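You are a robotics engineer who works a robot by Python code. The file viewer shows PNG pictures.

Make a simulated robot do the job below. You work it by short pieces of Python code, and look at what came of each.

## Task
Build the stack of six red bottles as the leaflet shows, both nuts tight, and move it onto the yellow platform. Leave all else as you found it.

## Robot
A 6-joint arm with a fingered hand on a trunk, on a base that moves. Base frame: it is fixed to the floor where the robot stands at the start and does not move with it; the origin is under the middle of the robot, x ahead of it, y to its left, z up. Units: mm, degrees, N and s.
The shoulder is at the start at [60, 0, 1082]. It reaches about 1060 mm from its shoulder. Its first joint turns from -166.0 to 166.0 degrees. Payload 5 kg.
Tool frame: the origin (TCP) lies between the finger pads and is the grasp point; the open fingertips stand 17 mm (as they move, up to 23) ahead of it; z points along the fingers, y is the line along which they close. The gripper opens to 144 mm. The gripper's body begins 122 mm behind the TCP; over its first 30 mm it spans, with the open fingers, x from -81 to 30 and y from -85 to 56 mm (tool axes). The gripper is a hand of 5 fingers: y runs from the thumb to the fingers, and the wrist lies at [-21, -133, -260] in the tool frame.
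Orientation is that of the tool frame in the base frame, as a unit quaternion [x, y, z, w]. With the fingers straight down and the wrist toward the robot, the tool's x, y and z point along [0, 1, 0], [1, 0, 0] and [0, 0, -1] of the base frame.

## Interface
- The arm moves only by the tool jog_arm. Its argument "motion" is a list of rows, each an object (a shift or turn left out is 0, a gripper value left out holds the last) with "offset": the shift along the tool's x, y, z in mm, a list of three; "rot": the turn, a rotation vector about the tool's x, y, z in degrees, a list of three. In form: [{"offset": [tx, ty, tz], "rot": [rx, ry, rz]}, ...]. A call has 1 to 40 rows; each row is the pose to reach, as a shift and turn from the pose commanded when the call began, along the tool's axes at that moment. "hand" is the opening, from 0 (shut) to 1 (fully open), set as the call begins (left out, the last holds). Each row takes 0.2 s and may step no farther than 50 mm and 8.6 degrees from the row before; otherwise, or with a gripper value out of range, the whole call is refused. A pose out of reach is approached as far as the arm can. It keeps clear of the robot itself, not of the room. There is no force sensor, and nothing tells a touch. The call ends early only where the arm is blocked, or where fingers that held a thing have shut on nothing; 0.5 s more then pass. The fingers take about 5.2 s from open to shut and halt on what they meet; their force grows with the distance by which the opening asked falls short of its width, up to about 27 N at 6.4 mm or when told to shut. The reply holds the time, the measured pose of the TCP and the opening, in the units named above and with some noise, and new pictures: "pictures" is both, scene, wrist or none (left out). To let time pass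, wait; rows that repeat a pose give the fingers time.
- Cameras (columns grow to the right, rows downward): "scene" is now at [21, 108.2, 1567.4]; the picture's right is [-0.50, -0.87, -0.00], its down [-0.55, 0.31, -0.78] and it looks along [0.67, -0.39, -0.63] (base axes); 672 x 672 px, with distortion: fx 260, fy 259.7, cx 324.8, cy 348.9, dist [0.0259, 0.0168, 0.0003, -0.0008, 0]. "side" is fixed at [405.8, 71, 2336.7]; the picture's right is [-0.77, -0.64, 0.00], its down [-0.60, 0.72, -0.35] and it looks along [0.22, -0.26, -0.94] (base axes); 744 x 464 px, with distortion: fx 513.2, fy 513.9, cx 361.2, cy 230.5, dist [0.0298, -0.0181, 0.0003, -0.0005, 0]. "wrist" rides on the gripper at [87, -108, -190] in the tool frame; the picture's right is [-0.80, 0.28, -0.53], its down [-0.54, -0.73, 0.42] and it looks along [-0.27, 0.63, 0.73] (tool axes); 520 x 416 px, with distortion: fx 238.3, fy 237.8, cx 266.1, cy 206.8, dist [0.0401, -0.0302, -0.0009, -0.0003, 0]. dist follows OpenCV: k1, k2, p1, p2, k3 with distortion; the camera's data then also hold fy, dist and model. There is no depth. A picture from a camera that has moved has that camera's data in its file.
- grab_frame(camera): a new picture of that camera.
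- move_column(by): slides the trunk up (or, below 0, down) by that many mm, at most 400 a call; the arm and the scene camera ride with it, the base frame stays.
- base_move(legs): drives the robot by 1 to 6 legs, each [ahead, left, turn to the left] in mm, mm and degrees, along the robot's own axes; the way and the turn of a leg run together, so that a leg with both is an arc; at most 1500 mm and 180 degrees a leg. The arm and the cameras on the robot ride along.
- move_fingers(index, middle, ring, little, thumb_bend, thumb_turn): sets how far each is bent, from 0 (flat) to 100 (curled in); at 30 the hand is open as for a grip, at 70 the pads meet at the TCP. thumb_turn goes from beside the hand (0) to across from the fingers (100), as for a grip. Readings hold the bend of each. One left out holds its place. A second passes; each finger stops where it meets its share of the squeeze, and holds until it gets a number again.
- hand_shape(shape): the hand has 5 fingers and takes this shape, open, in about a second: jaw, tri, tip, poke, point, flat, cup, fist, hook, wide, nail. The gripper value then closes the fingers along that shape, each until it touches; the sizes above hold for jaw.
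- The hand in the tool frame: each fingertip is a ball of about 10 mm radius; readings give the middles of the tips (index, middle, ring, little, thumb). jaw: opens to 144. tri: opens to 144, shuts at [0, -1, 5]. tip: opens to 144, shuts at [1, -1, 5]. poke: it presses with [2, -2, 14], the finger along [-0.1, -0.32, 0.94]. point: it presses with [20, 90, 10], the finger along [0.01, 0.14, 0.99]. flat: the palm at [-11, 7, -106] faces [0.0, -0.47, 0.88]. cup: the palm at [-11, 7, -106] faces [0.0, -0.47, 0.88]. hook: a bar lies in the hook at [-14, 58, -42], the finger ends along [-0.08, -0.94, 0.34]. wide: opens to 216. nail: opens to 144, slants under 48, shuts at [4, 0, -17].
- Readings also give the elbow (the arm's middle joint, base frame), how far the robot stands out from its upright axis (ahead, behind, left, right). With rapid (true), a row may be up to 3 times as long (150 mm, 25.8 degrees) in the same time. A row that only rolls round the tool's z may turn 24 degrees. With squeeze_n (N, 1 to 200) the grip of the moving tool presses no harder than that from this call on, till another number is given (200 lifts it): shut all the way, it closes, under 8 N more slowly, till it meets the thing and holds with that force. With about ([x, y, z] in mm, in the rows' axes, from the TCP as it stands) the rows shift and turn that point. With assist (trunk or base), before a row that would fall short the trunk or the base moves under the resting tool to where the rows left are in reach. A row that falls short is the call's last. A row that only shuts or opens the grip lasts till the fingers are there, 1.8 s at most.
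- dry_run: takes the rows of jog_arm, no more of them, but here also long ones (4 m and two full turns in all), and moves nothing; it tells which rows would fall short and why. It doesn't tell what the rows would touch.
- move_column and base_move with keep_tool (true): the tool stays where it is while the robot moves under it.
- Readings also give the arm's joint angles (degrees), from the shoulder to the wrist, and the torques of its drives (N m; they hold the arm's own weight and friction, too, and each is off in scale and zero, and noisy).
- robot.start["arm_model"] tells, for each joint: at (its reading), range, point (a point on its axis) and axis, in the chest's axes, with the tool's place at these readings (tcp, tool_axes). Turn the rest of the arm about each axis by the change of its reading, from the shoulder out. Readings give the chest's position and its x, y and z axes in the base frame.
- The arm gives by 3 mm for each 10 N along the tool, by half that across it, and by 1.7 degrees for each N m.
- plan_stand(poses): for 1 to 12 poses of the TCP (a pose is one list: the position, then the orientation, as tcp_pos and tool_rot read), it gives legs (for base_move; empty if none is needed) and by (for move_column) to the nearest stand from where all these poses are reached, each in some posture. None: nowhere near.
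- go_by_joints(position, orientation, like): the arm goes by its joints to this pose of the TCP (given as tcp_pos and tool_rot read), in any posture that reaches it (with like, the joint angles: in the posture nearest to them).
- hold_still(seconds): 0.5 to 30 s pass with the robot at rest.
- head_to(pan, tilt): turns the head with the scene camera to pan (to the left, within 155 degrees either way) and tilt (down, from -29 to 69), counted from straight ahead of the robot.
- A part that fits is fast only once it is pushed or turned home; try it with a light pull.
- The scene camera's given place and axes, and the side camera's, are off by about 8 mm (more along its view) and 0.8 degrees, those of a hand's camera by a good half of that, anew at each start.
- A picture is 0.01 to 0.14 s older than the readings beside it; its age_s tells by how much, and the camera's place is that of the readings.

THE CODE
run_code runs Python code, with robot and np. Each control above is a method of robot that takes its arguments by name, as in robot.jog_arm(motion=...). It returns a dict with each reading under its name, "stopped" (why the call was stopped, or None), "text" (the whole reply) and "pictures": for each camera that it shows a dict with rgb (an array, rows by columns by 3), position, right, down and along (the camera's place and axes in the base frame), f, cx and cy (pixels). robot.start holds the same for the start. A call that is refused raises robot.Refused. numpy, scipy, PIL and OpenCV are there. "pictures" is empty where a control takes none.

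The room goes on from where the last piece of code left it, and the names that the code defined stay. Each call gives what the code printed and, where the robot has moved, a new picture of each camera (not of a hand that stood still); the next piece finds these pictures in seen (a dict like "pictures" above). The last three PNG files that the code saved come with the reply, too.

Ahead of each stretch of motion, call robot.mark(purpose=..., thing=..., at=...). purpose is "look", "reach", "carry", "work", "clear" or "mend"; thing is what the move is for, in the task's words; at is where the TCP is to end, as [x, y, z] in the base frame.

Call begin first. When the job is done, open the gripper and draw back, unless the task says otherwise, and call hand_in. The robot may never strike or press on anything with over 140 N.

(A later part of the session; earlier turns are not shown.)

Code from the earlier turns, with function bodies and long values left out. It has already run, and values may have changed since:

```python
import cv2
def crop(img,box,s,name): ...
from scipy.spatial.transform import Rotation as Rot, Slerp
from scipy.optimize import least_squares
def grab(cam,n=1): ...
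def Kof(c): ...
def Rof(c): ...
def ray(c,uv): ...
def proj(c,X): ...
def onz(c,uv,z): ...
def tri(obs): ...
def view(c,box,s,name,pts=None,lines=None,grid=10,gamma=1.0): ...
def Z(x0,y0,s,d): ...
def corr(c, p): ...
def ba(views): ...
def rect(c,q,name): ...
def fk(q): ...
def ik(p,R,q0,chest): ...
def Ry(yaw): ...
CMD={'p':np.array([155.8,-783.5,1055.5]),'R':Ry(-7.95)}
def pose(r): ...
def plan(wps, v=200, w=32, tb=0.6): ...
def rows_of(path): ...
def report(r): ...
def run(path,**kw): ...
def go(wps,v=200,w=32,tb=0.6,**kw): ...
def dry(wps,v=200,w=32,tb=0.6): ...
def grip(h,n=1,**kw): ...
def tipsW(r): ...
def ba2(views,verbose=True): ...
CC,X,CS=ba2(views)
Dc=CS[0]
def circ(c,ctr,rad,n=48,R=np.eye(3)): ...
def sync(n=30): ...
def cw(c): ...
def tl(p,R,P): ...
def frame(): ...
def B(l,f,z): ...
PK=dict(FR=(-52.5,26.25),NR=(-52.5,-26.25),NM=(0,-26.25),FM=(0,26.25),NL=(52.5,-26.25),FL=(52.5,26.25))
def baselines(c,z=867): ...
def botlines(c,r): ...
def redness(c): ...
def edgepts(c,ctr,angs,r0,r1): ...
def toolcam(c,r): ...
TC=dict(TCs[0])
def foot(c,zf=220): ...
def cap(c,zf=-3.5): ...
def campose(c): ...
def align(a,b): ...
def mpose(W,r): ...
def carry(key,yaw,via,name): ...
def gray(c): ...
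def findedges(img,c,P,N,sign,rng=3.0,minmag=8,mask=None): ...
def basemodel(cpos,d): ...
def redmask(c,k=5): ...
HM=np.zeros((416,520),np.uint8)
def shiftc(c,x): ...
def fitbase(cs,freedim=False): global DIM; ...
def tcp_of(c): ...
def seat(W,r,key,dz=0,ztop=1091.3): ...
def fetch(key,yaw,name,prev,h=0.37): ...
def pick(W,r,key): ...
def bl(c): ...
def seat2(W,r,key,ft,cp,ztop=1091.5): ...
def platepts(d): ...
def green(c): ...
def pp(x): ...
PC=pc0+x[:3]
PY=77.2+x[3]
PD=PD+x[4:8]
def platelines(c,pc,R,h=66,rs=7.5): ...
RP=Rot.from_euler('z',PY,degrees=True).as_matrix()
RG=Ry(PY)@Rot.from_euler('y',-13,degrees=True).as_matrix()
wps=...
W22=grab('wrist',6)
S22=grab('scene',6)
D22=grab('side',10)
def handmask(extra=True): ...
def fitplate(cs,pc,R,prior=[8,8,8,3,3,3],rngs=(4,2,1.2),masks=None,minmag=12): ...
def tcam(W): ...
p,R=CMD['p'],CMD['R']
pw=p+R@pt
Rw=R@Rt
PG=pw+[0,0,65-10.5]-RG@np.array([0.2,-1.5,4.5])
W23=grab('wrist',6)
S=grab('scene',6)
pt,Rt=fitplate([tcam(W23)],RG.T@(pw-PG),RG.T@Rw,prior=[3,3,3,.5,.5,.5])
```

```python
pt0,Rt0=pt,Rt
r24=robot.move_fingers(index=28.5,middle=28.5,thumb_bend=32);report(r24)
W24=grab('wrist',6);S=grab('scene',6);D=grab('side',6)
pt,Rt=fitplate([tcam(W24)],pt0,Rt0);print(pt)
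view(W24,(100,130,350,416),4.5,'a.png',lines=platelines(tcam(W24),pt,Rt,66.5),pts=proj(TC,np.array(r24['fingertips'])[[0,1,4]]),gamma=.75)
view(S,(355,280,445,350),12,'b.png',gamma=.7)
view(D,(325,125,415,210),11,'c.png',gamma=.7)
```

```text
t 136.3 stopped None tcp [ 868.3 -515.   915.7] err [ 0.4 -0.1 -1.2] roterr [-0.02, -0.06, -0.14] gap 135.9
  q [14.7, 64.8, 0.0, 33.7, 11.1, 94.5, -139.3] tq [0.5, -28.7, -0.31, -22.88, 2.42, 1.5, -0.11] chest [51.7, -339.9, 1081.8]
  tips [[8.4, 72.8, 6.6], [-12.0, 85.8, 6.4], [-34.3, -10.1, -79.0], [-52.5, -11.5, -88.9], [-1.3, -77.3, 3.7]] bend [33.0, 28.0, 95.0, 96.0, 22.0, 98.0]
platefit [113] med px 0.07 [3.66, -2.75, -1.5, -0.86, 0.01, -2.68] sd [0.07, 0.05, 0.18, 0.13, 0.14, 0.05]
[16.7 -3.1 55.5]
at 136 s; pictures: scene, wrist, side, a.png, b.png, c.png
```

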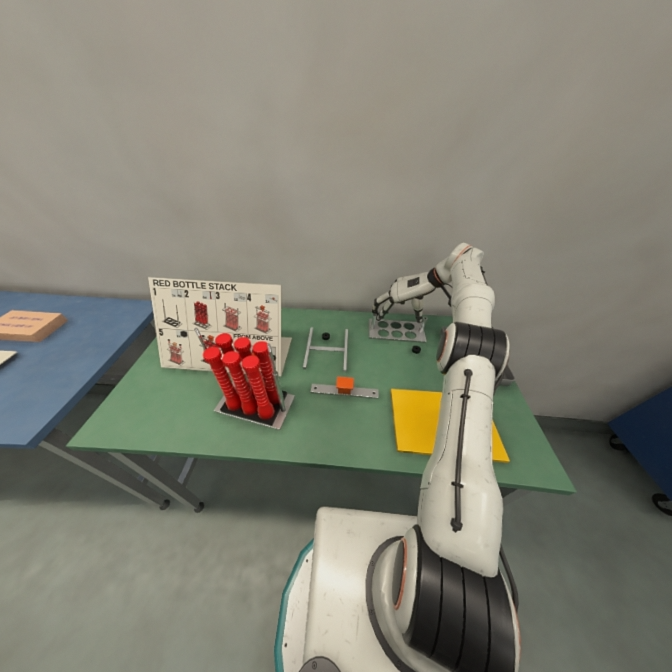

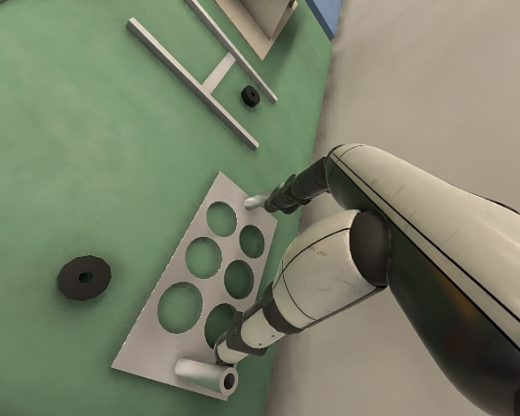

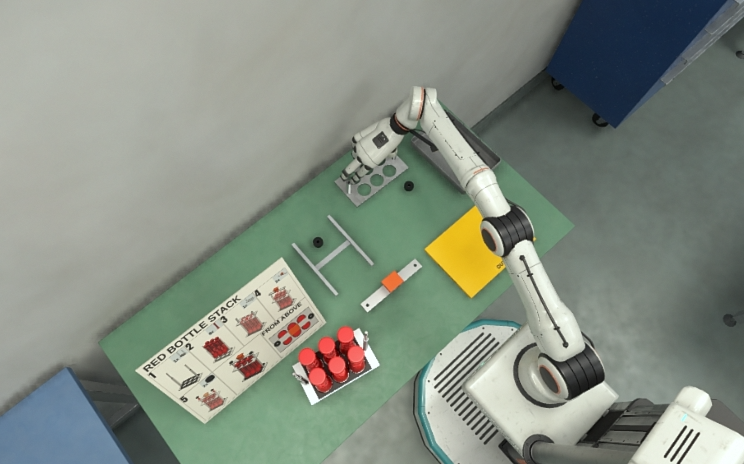

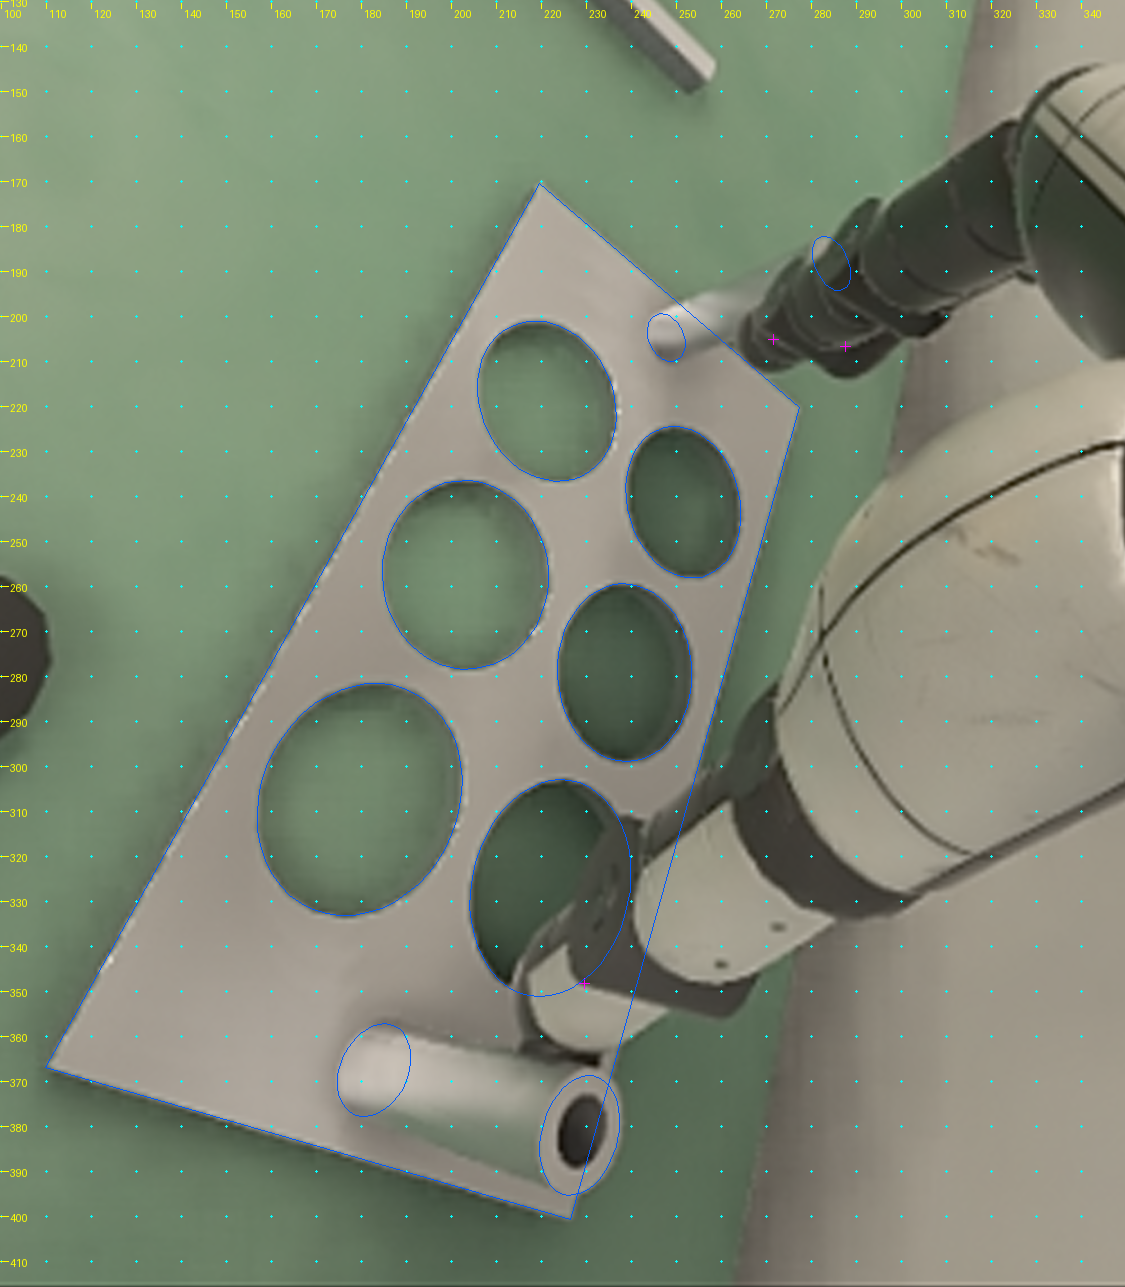

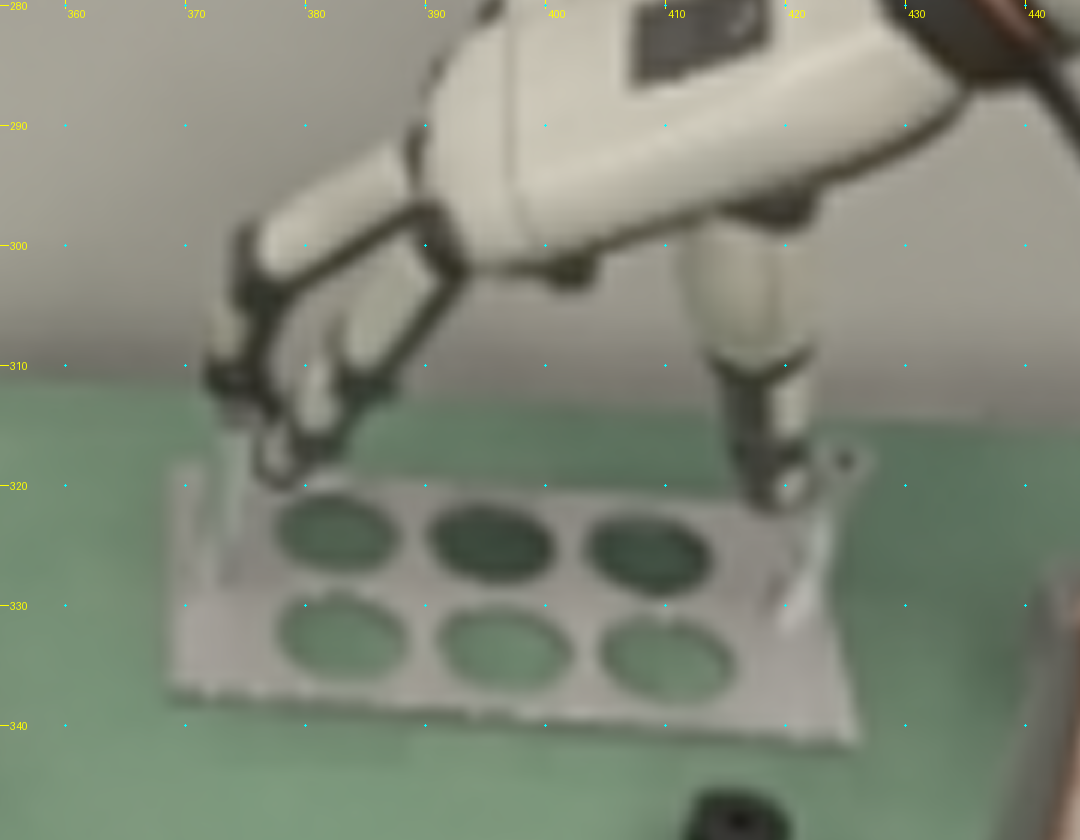

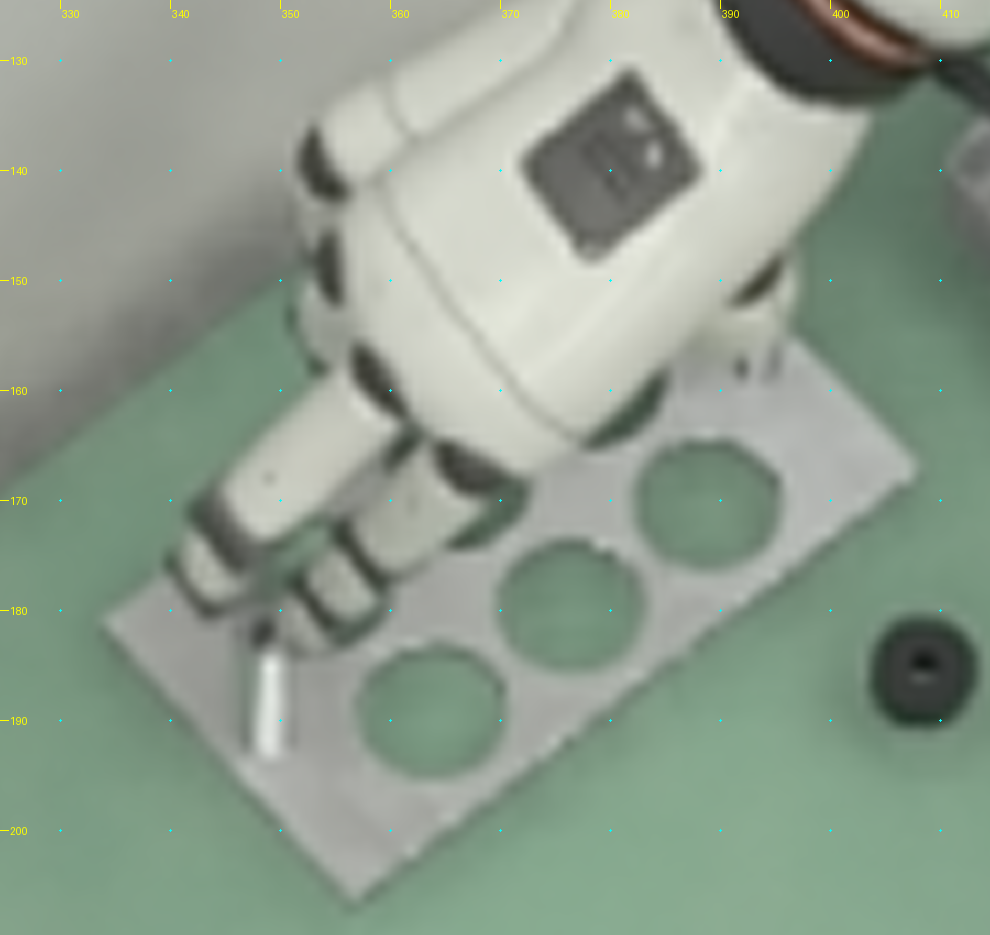

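```python
robot.mark(purpose='carry',thing='hole plate',at=list(B(0,0,1105)))
pt1,Rt1=pt,Rt
r25=go([(CMD['p']+[-3,0,12],None,30),(CMD['p']+[-25,5,32],None,50)],tb=.5)
W25=grab('wrist',6)
pt,Rt=fitplate([tcam(W25)],pt1,Rt1);print(pt)
view(W25,(90,130,350,416),4.5,'a.png',lines=platelines(tcam(W25),pt,Rt,66.5),pts=proj(TC,np.array(r25['fingertips'])[[0,1,4]]),gamma=.75)
```

```text
t 138.4 stopped None tcp [ 843.4 -510.4  947.8] err [ 0.5 -0.5 -1.1] roterr [-0.02, -0.06, -0.14] gap 155.7
  q [15.1, 55.4, 0.0, 45.9, 12.6, 91.9, -140.5] tq [-0.09, -26.54, -0.36, -21.54, 2.28, 1.74, -0.02] chest [51.5, -339.9, 1081.9]
  tips [[9.2, 78.4, 5.1], [-14.6, 86.5, 5.0], [-34.3, -10.1, -79.0], [-52.5, -11.5, -88.9], [3.6, -91.6, 0.3]] bend [31.0, 28.0, 95.0, 96.0, 22.0, 96.0]
platefit [27] med px 0.1 [-1.96, -3.96, -4.68, -6.04, 6.25, 1.71] sd [0.27, 0.12, 0.63, 0.4, 0.41, 0.11]
[14.8 -7.  50.8]
at 138 s; pictures: scene, wrist, side, a.png
```

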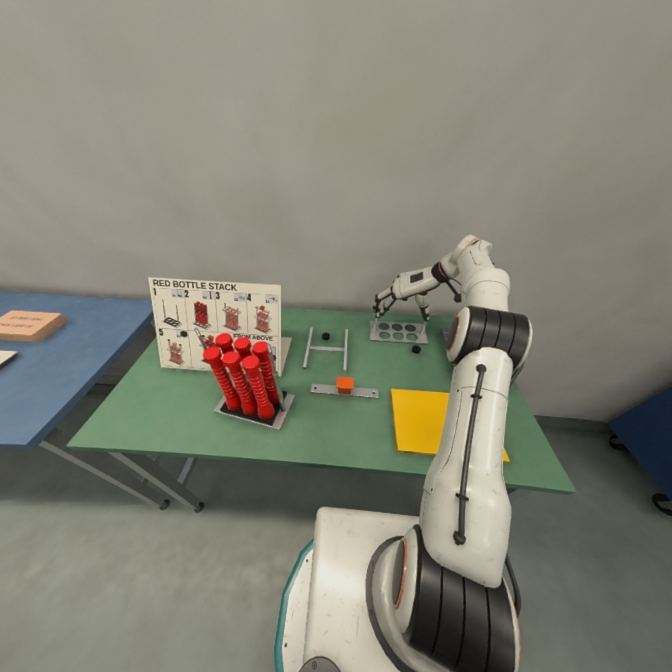

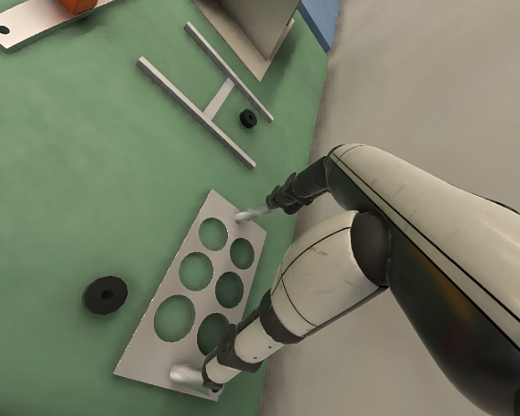

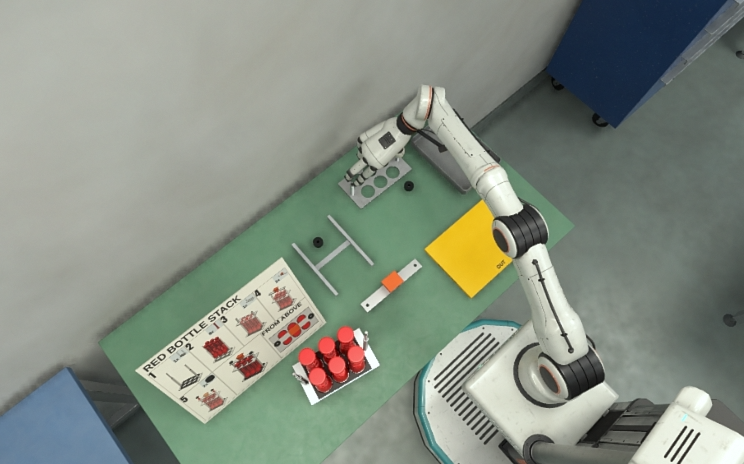

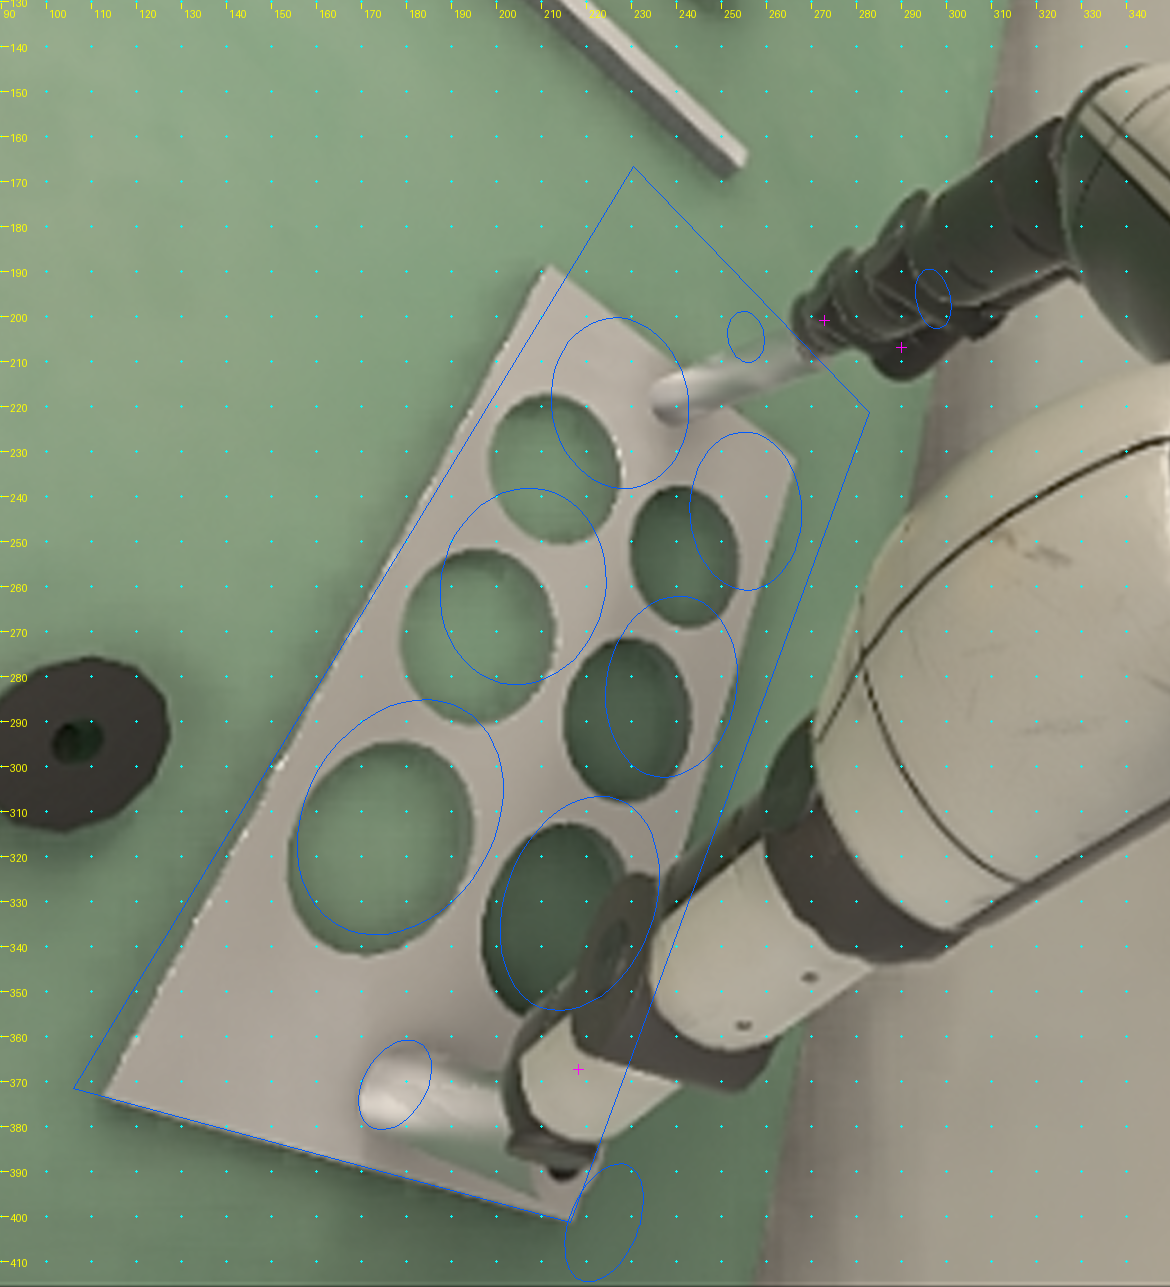

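```python
ob=np.array(list(Z(90,130,4.5,dict(a=(550,265),b=(104,1096),c=(568,1219),d=(797,461))).values()))
cor=np.array([[1,1,0],[-1,1,0],[-1,-1,0],[1,-1,0]])*[PD[0],PD[1],0]
def pnp(c,Pm,ob,p0,R0,pr=[30,30,30,5,5,10]):
    s=least_squares(lambda x:np.r_[((proj(c,p0+x[:3]+Pm@(Rot.from_rotvec(np.radians(x[3:])).as_matrix()@R0).T)-ob)/.5).ravel(),x/pr],np.zeros(6))
    print('pnp',np.round(s.x,1),np.abs(s.fun[:-6]).max()/2);return p0+s.x[:3],Rot.from_rotvec(np.radians(s.x[3:])).as_matrix()@R0
pt,Rt=pnp(TC,cor,ob,pt0+[0,0,30],Rt0)
pt,Rt=fitplate([tcam(W25)],pt,Rt,rngs=(2,1.2))
pw=CMD['p']+CMD['R']@pt;Rw=CMD['R']@Rt;print(pt,pw,Rot.from_matrix(Rw).as_euler('xyz',degrees=True))
robot.mark(purpose='mend',thing='hole plate',at=list(pw+[0,0,45]))
r26=robot.hand_shape(shape='wide');report(r26)
W26=grab('wrist',6);S26=grab('scene',8)
view(W26,(90,130,350,416),4.5,'a.png',lines=platelines(tcam(W26),pt,Rt,66.5),pts=proj(TC,np.array(r26['fingertips'])),gamma=.75)
view(S26,(355,275,450,350),12,'b.png',gamma=.7,pts=proj(corr(S26,CC['scene']),tipsW(r26)))
```

```text
pnp [-3.2 -6.6  5.5 -1.6  0.7 -3.2] 0.13138164320585588
platefit [119] med px 0.07 [0.8, -0.2, -2.1, 0.65, -0.51, -0.12] sd [0.07, 0.05, 0.21, 0.13, 0.15, 0.06]
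[10.6 -7.1 90.4] [ 851.1 -519.1  858.4] [ 0.3  0.1 81.2]
t 139.3 stopped None tcp [ 843.4 -510.   947.7] err [ 0.5 -0.1 -1.2] roterr [0.19, -0.08, 0.0] gap 212.8
  q [15.1, 55.6, 0.0, 45.7, 12.5, 92.2, -140.6] tq [0.13, -26.87, -0.22, -20.97, 2.6, 1.64, -0.04] chest [51.6, -339.9, 1081.9]
  tips [[9.4, 116.5, -22.7], [-15.8, 118.3, -22.5], [-39.1, 108.6, -23.9], [-67.3, 102.2, -44.6], [0.2, -119.5, -22.2]] bend [14.0, 15.0, 17.0, 9.0, 0.0, 100.0]
at 139 s; pictures: scene, wrist, side, a.png, b.png
```

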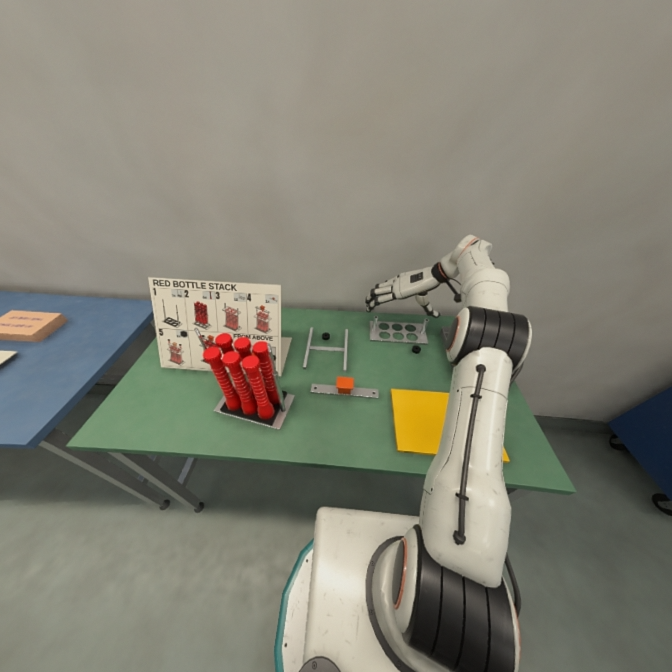

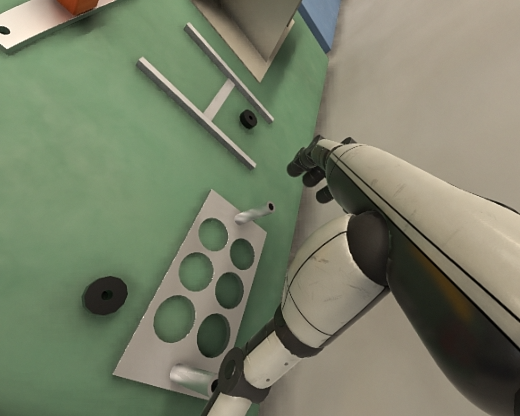

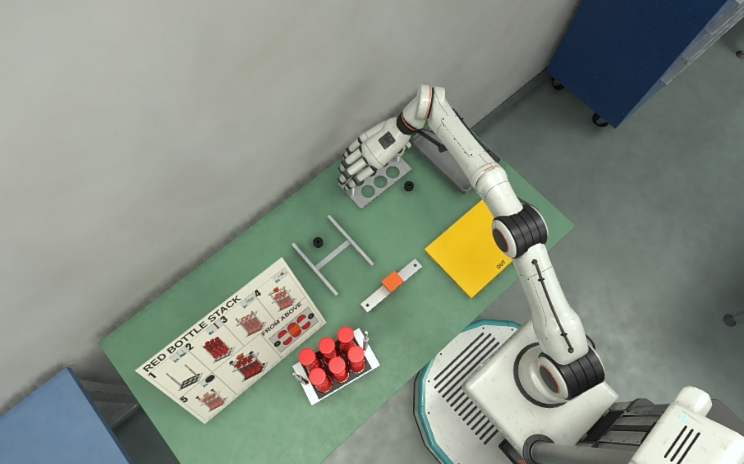

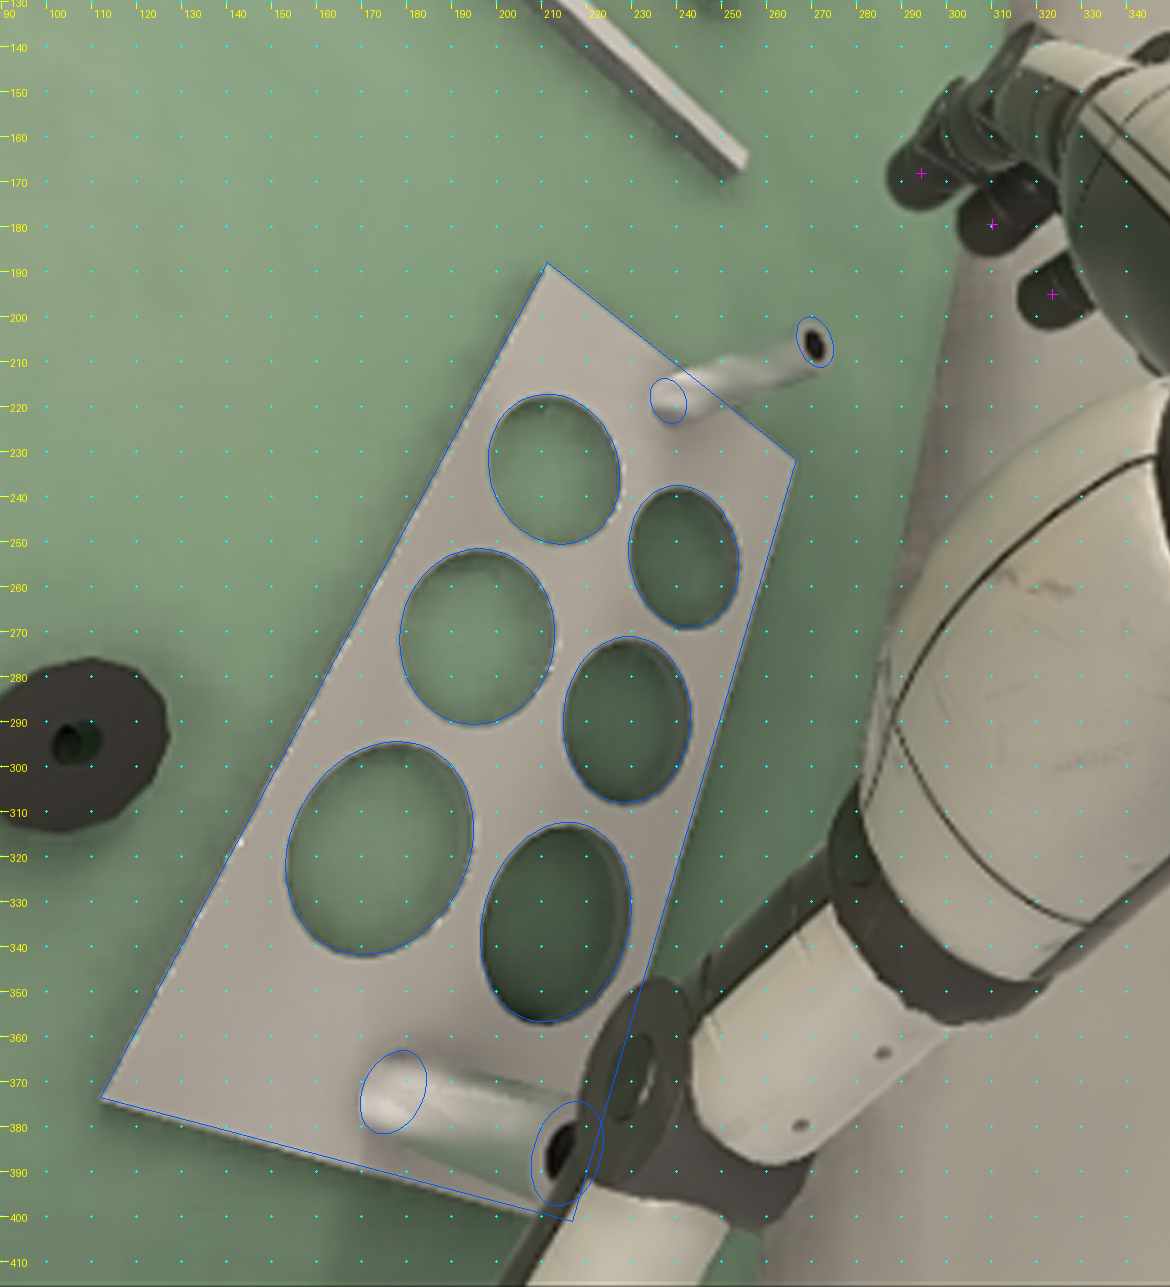

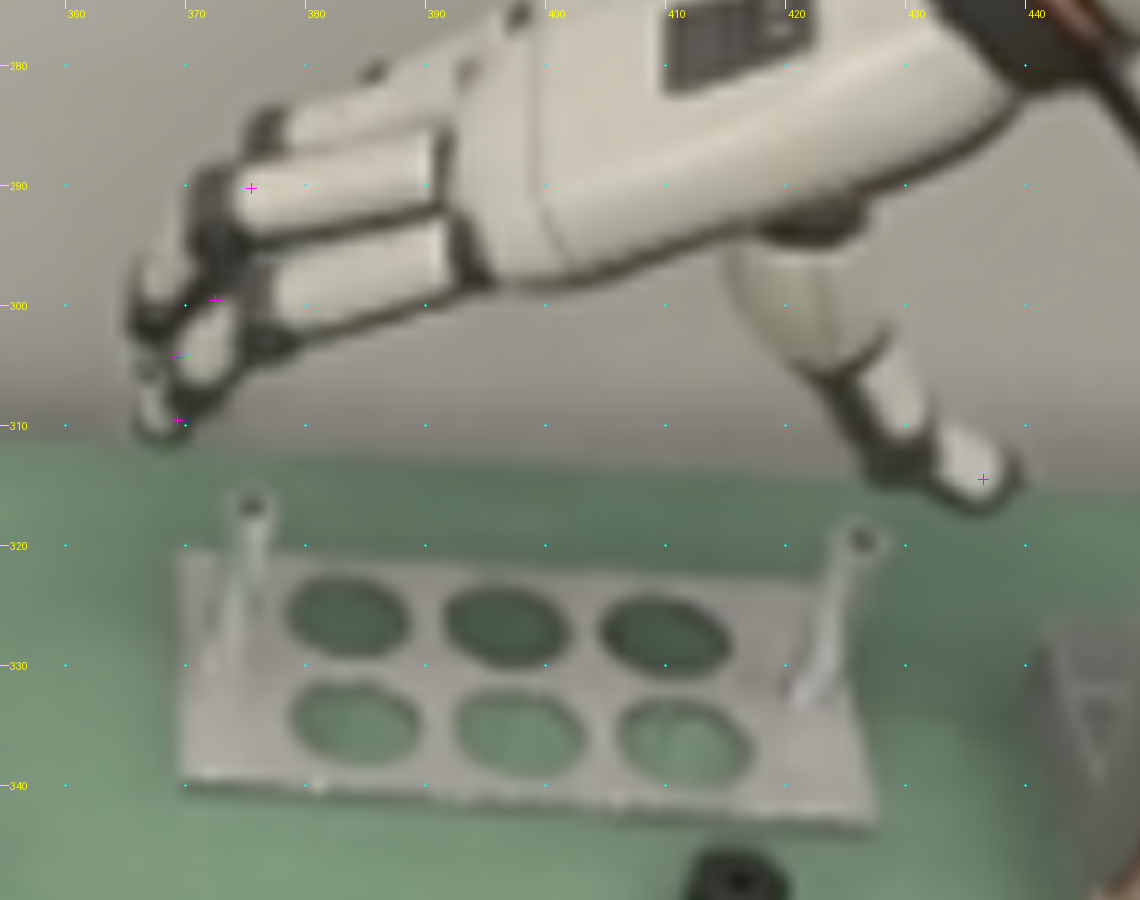

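```python
PYW=81.2;RPW=Rot.from_euler('z',PYW,degrees=True).as_matrix();PW=pw.copy()
def Rt_(yaw,ty=0,tx=0): return Ry(yaw)@Rot.from_euler('y',ty,degrees=True).as_matrix()@Rot.from_euler('x',tx,degrees=True).as_matrix()
RG=Rt_(PYW-180,5,-14);print(RG.round(2).tolist())
SL=PW+RPW@[94.5,0,66.5]
PG=SL-[0,0,14]-RG@np.array([0.3,2.3,5])
print(PG,ik(PG+[0,0,30],RG,[-10,60,0,30,-60,100,70],np.array([50,-340,1082.])),'cam',PG+RG@TC['position'])
wps=[([840,-485,985],Rt_(20,-5,-5)),([840,-455,985],Rt_(-40,0,-10)),(PG+[-8,0,42],RG)]
dry(wps,w=36);dry(wps+[(PG,RG)],w=36)
```

```text
[[0.98, -0.17, 0.05], [-0.15, -0.96, -0.25], [0.09, 0.24, -0.97]]
[ 865.4 -422.2  915.2] (array([ -8.6,  67.3,   0. ,  30.8, -88.7, 116.9,  72. ]), np.float64(5.650858242380364e-12)) cam [ 958.9 -283.9 1085.7]
28 every row is in reach
fingertips at the last pose, as now bent (base frame): [[846.0, -529.0, 1007.0], [821.0, -527.0, 1006.0], [799.0, -514.0, 1003.0], [772.0, -498.0, 1018.0], [878.0, -302.0, 949.0]]
29 every row is in reach
fingertips at the last pose, as now bent (base frame): [[854.0, -529.0, 965.0], [829.0, -527.0, 964.0], [807.0, -514.0, 961.0], [780.0, -498.0, 976.0], [886.0, -302.0, 907.0]]
at 139 s; pictures: scene, wrist, side
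```

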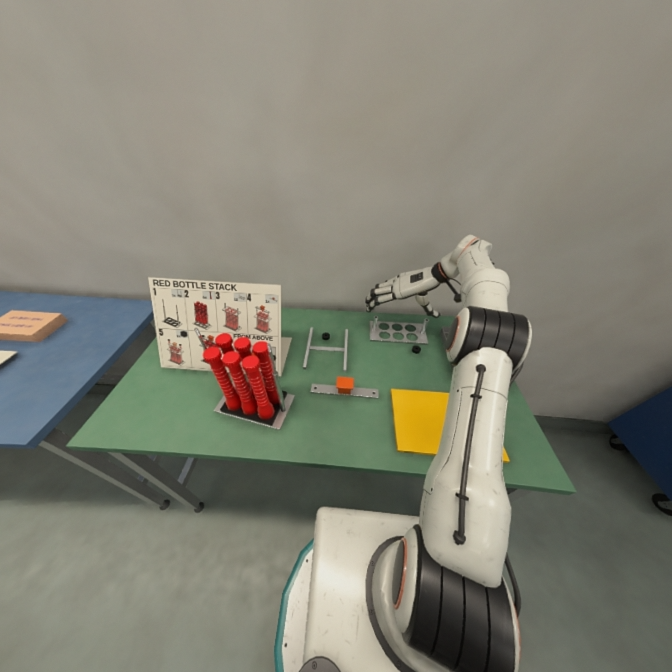

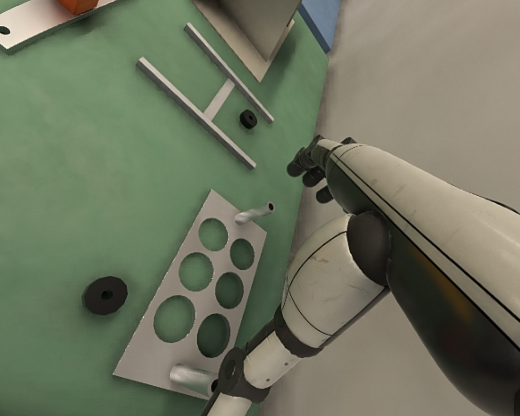

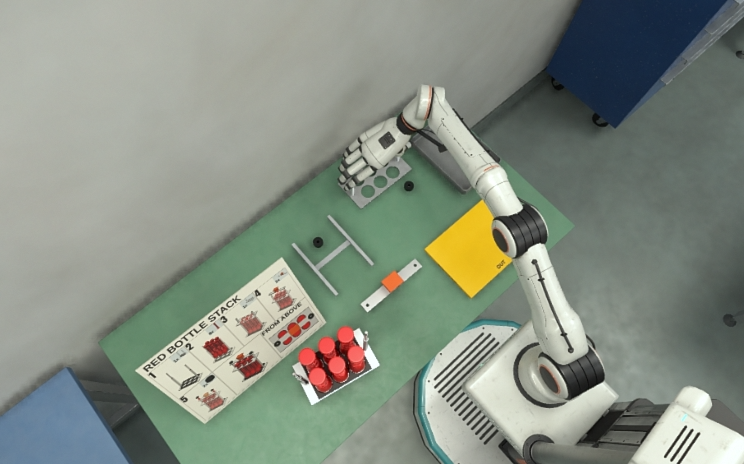

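```python
robot.mark(purpose='reach',thing='hole plate',at=list(PG))
robot.hand_shape(shape='tri')
r27=go([(CMD['p']+[-2,0,16],None,80)]+wps,w=36,hand=0.24)
W27=grab('wrist',6)
p,R=CMD['p'],CMD['R']
def handmask(): return HM>0
pt,Rt=fitplate([tcam(W27)],R.T@(PW-p),R.T@RPW,prior=[4,4,4,.5,.5,.5])
pw=p+R@pt;Rw=R@Rt;print(pw,PW,Rot.from_matrix(Rw).as_euler('xyz',degrees=True))
view(W27,(130,110,350,330),5,'a.png',lines=platelines(tcam(W27),pt,Rt,66.5),gamma=.75)
```

```text
t 147.2 stopped None tcp [ 857.8 -421.8  957.4] err [0.4 0.4 0.2] roterr [-0.17, -0.22, 0.18] gap 34.9
  q [-17.4, 63.5, 0.0, 36.0, -88.3, 116.3, 74.0] tq [-0.15, -27.63, -0.34, -19.74, -2.96, -1.39, -0.1] chest [51.0, -338.9, 1082.2]
  tips [[11.6, 27.2, 5.9], [-12.5, 27.8, 4.9], [-34.7, -9.9, -77.6], [-50.8, -12.2, -87.1], [-0.3, -28.6, 3.7]] bend [60.0, 60.0, 95.0, 96.0, 60.0, 100.0]
platefit [86] med px 0.09 [2.09, -0.53, 1.34, -0.02, 0.04, 0.2] sd [0.13, 0.39, 0.74, 0.17, 0.33, 0.11]
[ 853.3 -519.2  857.2] [ 851.1 -519.1  858.4] [-0.1  0.  81. ]
at 147 s; pictures: scene, wrist, side, a.png
```

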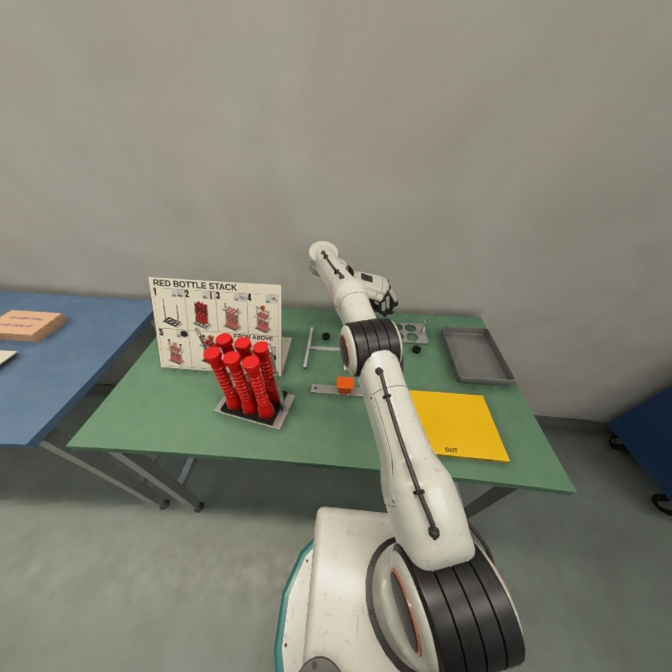

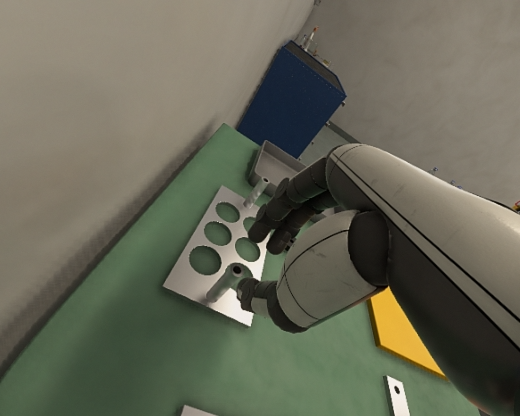

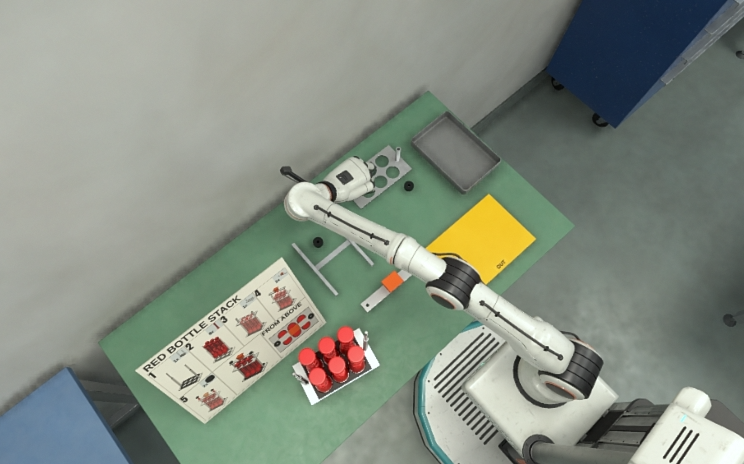

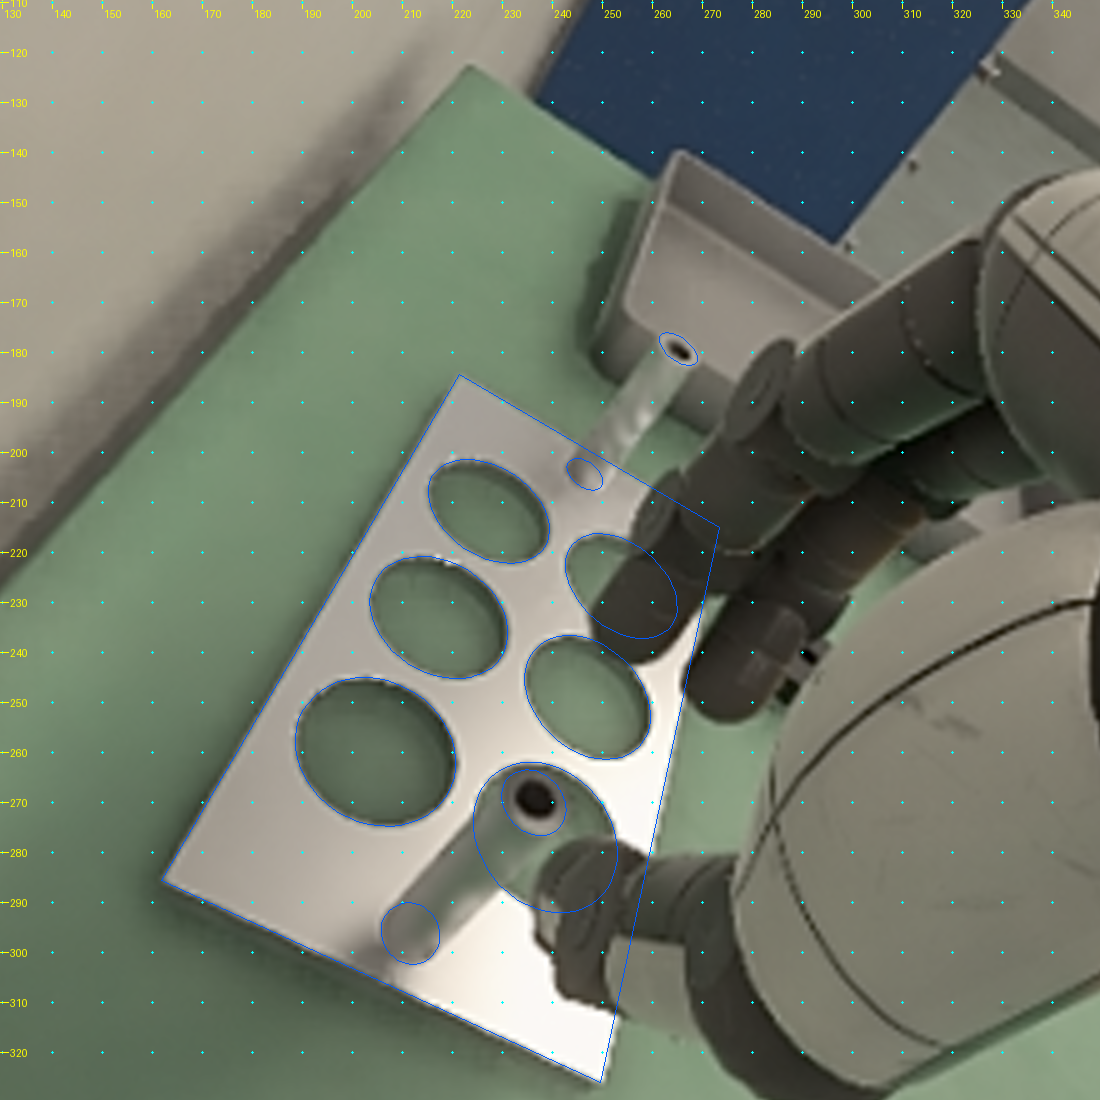

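```python
SL=pw+Rw@[94.5,0,66.5];SL[2]=924.3
PG=SL-[0,0,15]-RG@np.array([0.0,2.3,5])
r=go([(PG+[0,0,27],RG,40),(PG,None,45)],tb=.4)
W=grab('wrist',4);pt0,Rt0=fitplate([tcam(W)],RG.T@(pw-PG),RG.T@Rw,prior=[3,3,3,.4,.4,.4]);print('sleeve in tool',pt0+Rt0@[94.5,0,51.5])
r28=grip(0.0,n=3,squeeze_n=27)
W28=grab('wrist',6);pt1,Rt1=fitplate([tcam(W28)],pt0,Rt0);print('sleeve in tool',pt1+Rt1@[94.5,0,51.5])
view(W28,(140,120,340,330),5,'a.png',lines=platelines(tcam(W28),pt1,Rt1,66.5),gamma=.7)
```

```text
t 149.1 stopped None tcp [ 869.8 -423.5  914.1] err [ 1.7 -1.1  0.5] roterr [-0.28, -0.09, 0.16] gap 34.9
  q [-17.2, 70.0, 0.0, 30.1, -87.9, 115.4, 74.8] tq [-0.22, -27.32, -0.2, -20.29, -2.99, -1.29, -0.18] chest [51.1, -338.9, 1082.2]
  tips [[11.6, 27.2, 5.9], [-12.5, 27.8, 4.9], [-36.7, -10.0, -77.8], [-50.8, -12.2, -87.1], [-0.3, -28.6, 3.7]] bend [60.0, 60.0, 95.0, 96.0, 60.0, 100.0]
platefit [64] med px 0.06 [-1.07, -0.23, 0.38, -0.04, 0.03, 0.01] sd [0.2, 0.78, 1.28, 0.22, 0.35, 0.11]
sleeve in tool [-1.1  1.9  6. ]
t 151.4 stopped None tcp [ 868.1 -422.9  913.1] err [ 0.  -0.5 -0.5] roterr [-0.05, -0.13, 0.06] gap 5.2
  q [-17.1, 70.1, 0.0, 30.0, -87.8, 115.5, 74.8] tq [0.37, -29.05, -0.22, -21.54, -3.64, -1.58, -0.11] chest [51.2, -338.8, 1082.2]
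  tips [[11.7, 6.8, 5.1], [-11.9, 14.5, 5.7], [-34.9, -8.7, -88.8], [-52.2, -10.3, -96.9], [1.1, -12.6, 2.9]] bend [71.0, 68.0, 100.0, 100.0, 68.0, 100.0]
platefit [65] med px 0.08 [-0.15, 2.04, -0.11, -0.15, 0.33, -0.39] sd [0.26, 1.02, 1.82, 0.29, 0.75, 0.19]
sleeve in tool [-2.2  3.7  6.1]
at 151 s; pictures: scene, wrist, side, a.png
```

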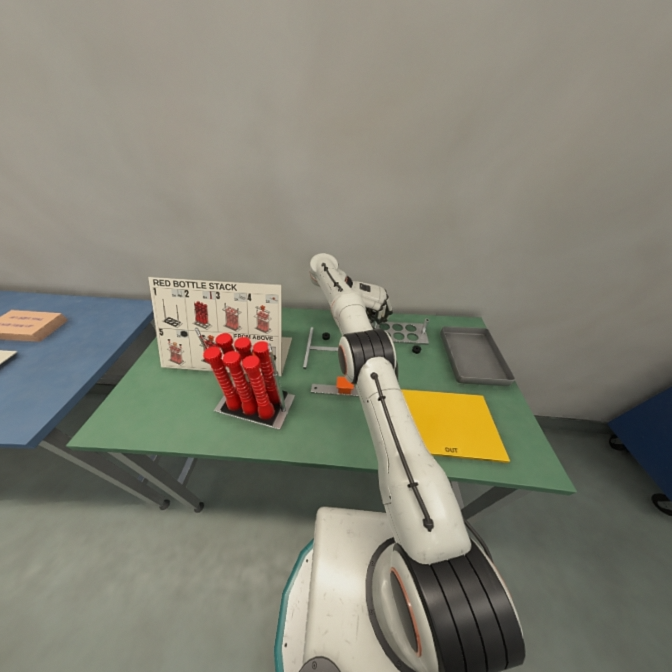

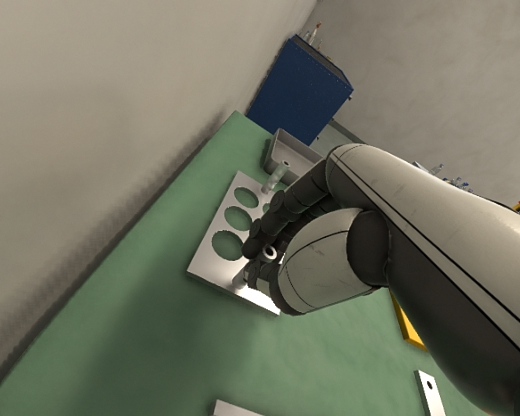

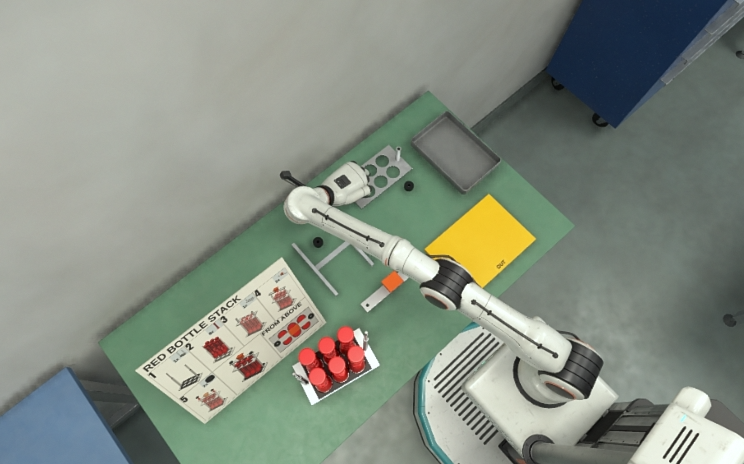

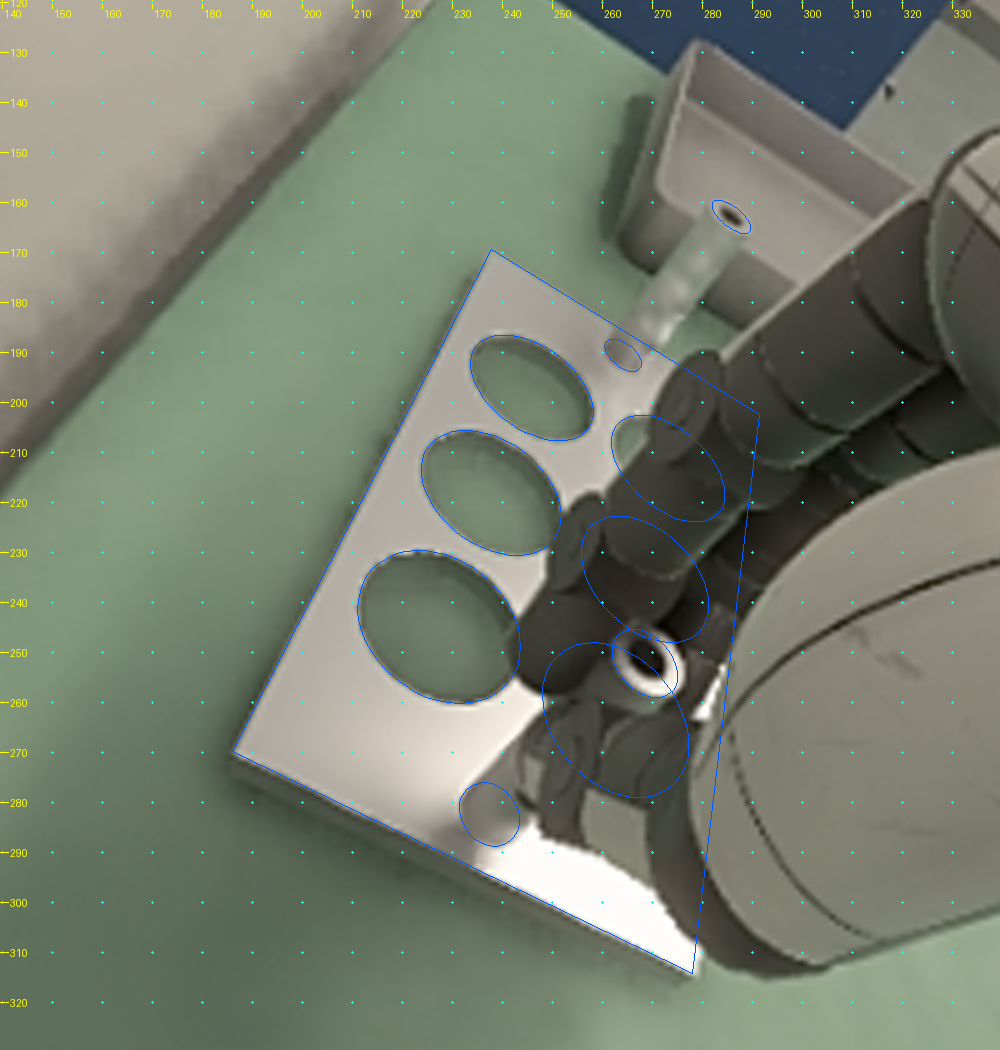

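```python
robot.mark(purpose='carry',thing='hole plate',at=list(B(-94.5,0,1105)))
r29=go([(CMD['p']+[-4,0,26],None,35)],tb=.6)
W29=grab('wrist',6);S29=grab('scene',6)
view(W29,(140,120,340,330),5,'a.png',lines=platelines(tcam(W29),pt1,Rt1,66.5),gamma=.7)
view(S29,(355,275,450,360),9,'b.png',gamma=.7)
```

```text
t 153.2 stopped None tcp [ 864.3 -421.4  938.9] err [ 0.2  1.  -0.7] roterr [0.06, -0.12, 0.17] gap 5.2
  q [-17.2, 66.9, 0.0, 32.1, -88.2, 116.5, 73.4] tq [-0.09, -29.05, -0.21, -22.21, -3.86, -1.67, -0.07] chest [51.2, -338.9, 1082.2]
  tips [[13.3, 8.2, 5.0], [-12.6, 16.3, 6.1], [-36.0, -7.7, -93.1], [-52.5, -7.6, -100.2], [0.2, -11.1, 3.0]] bend [70.0, 67.0, 100.0, 100.0, 69.0, 100.0]
at 153 s; pictures: scene, wrist, side, a.png, b.png
```

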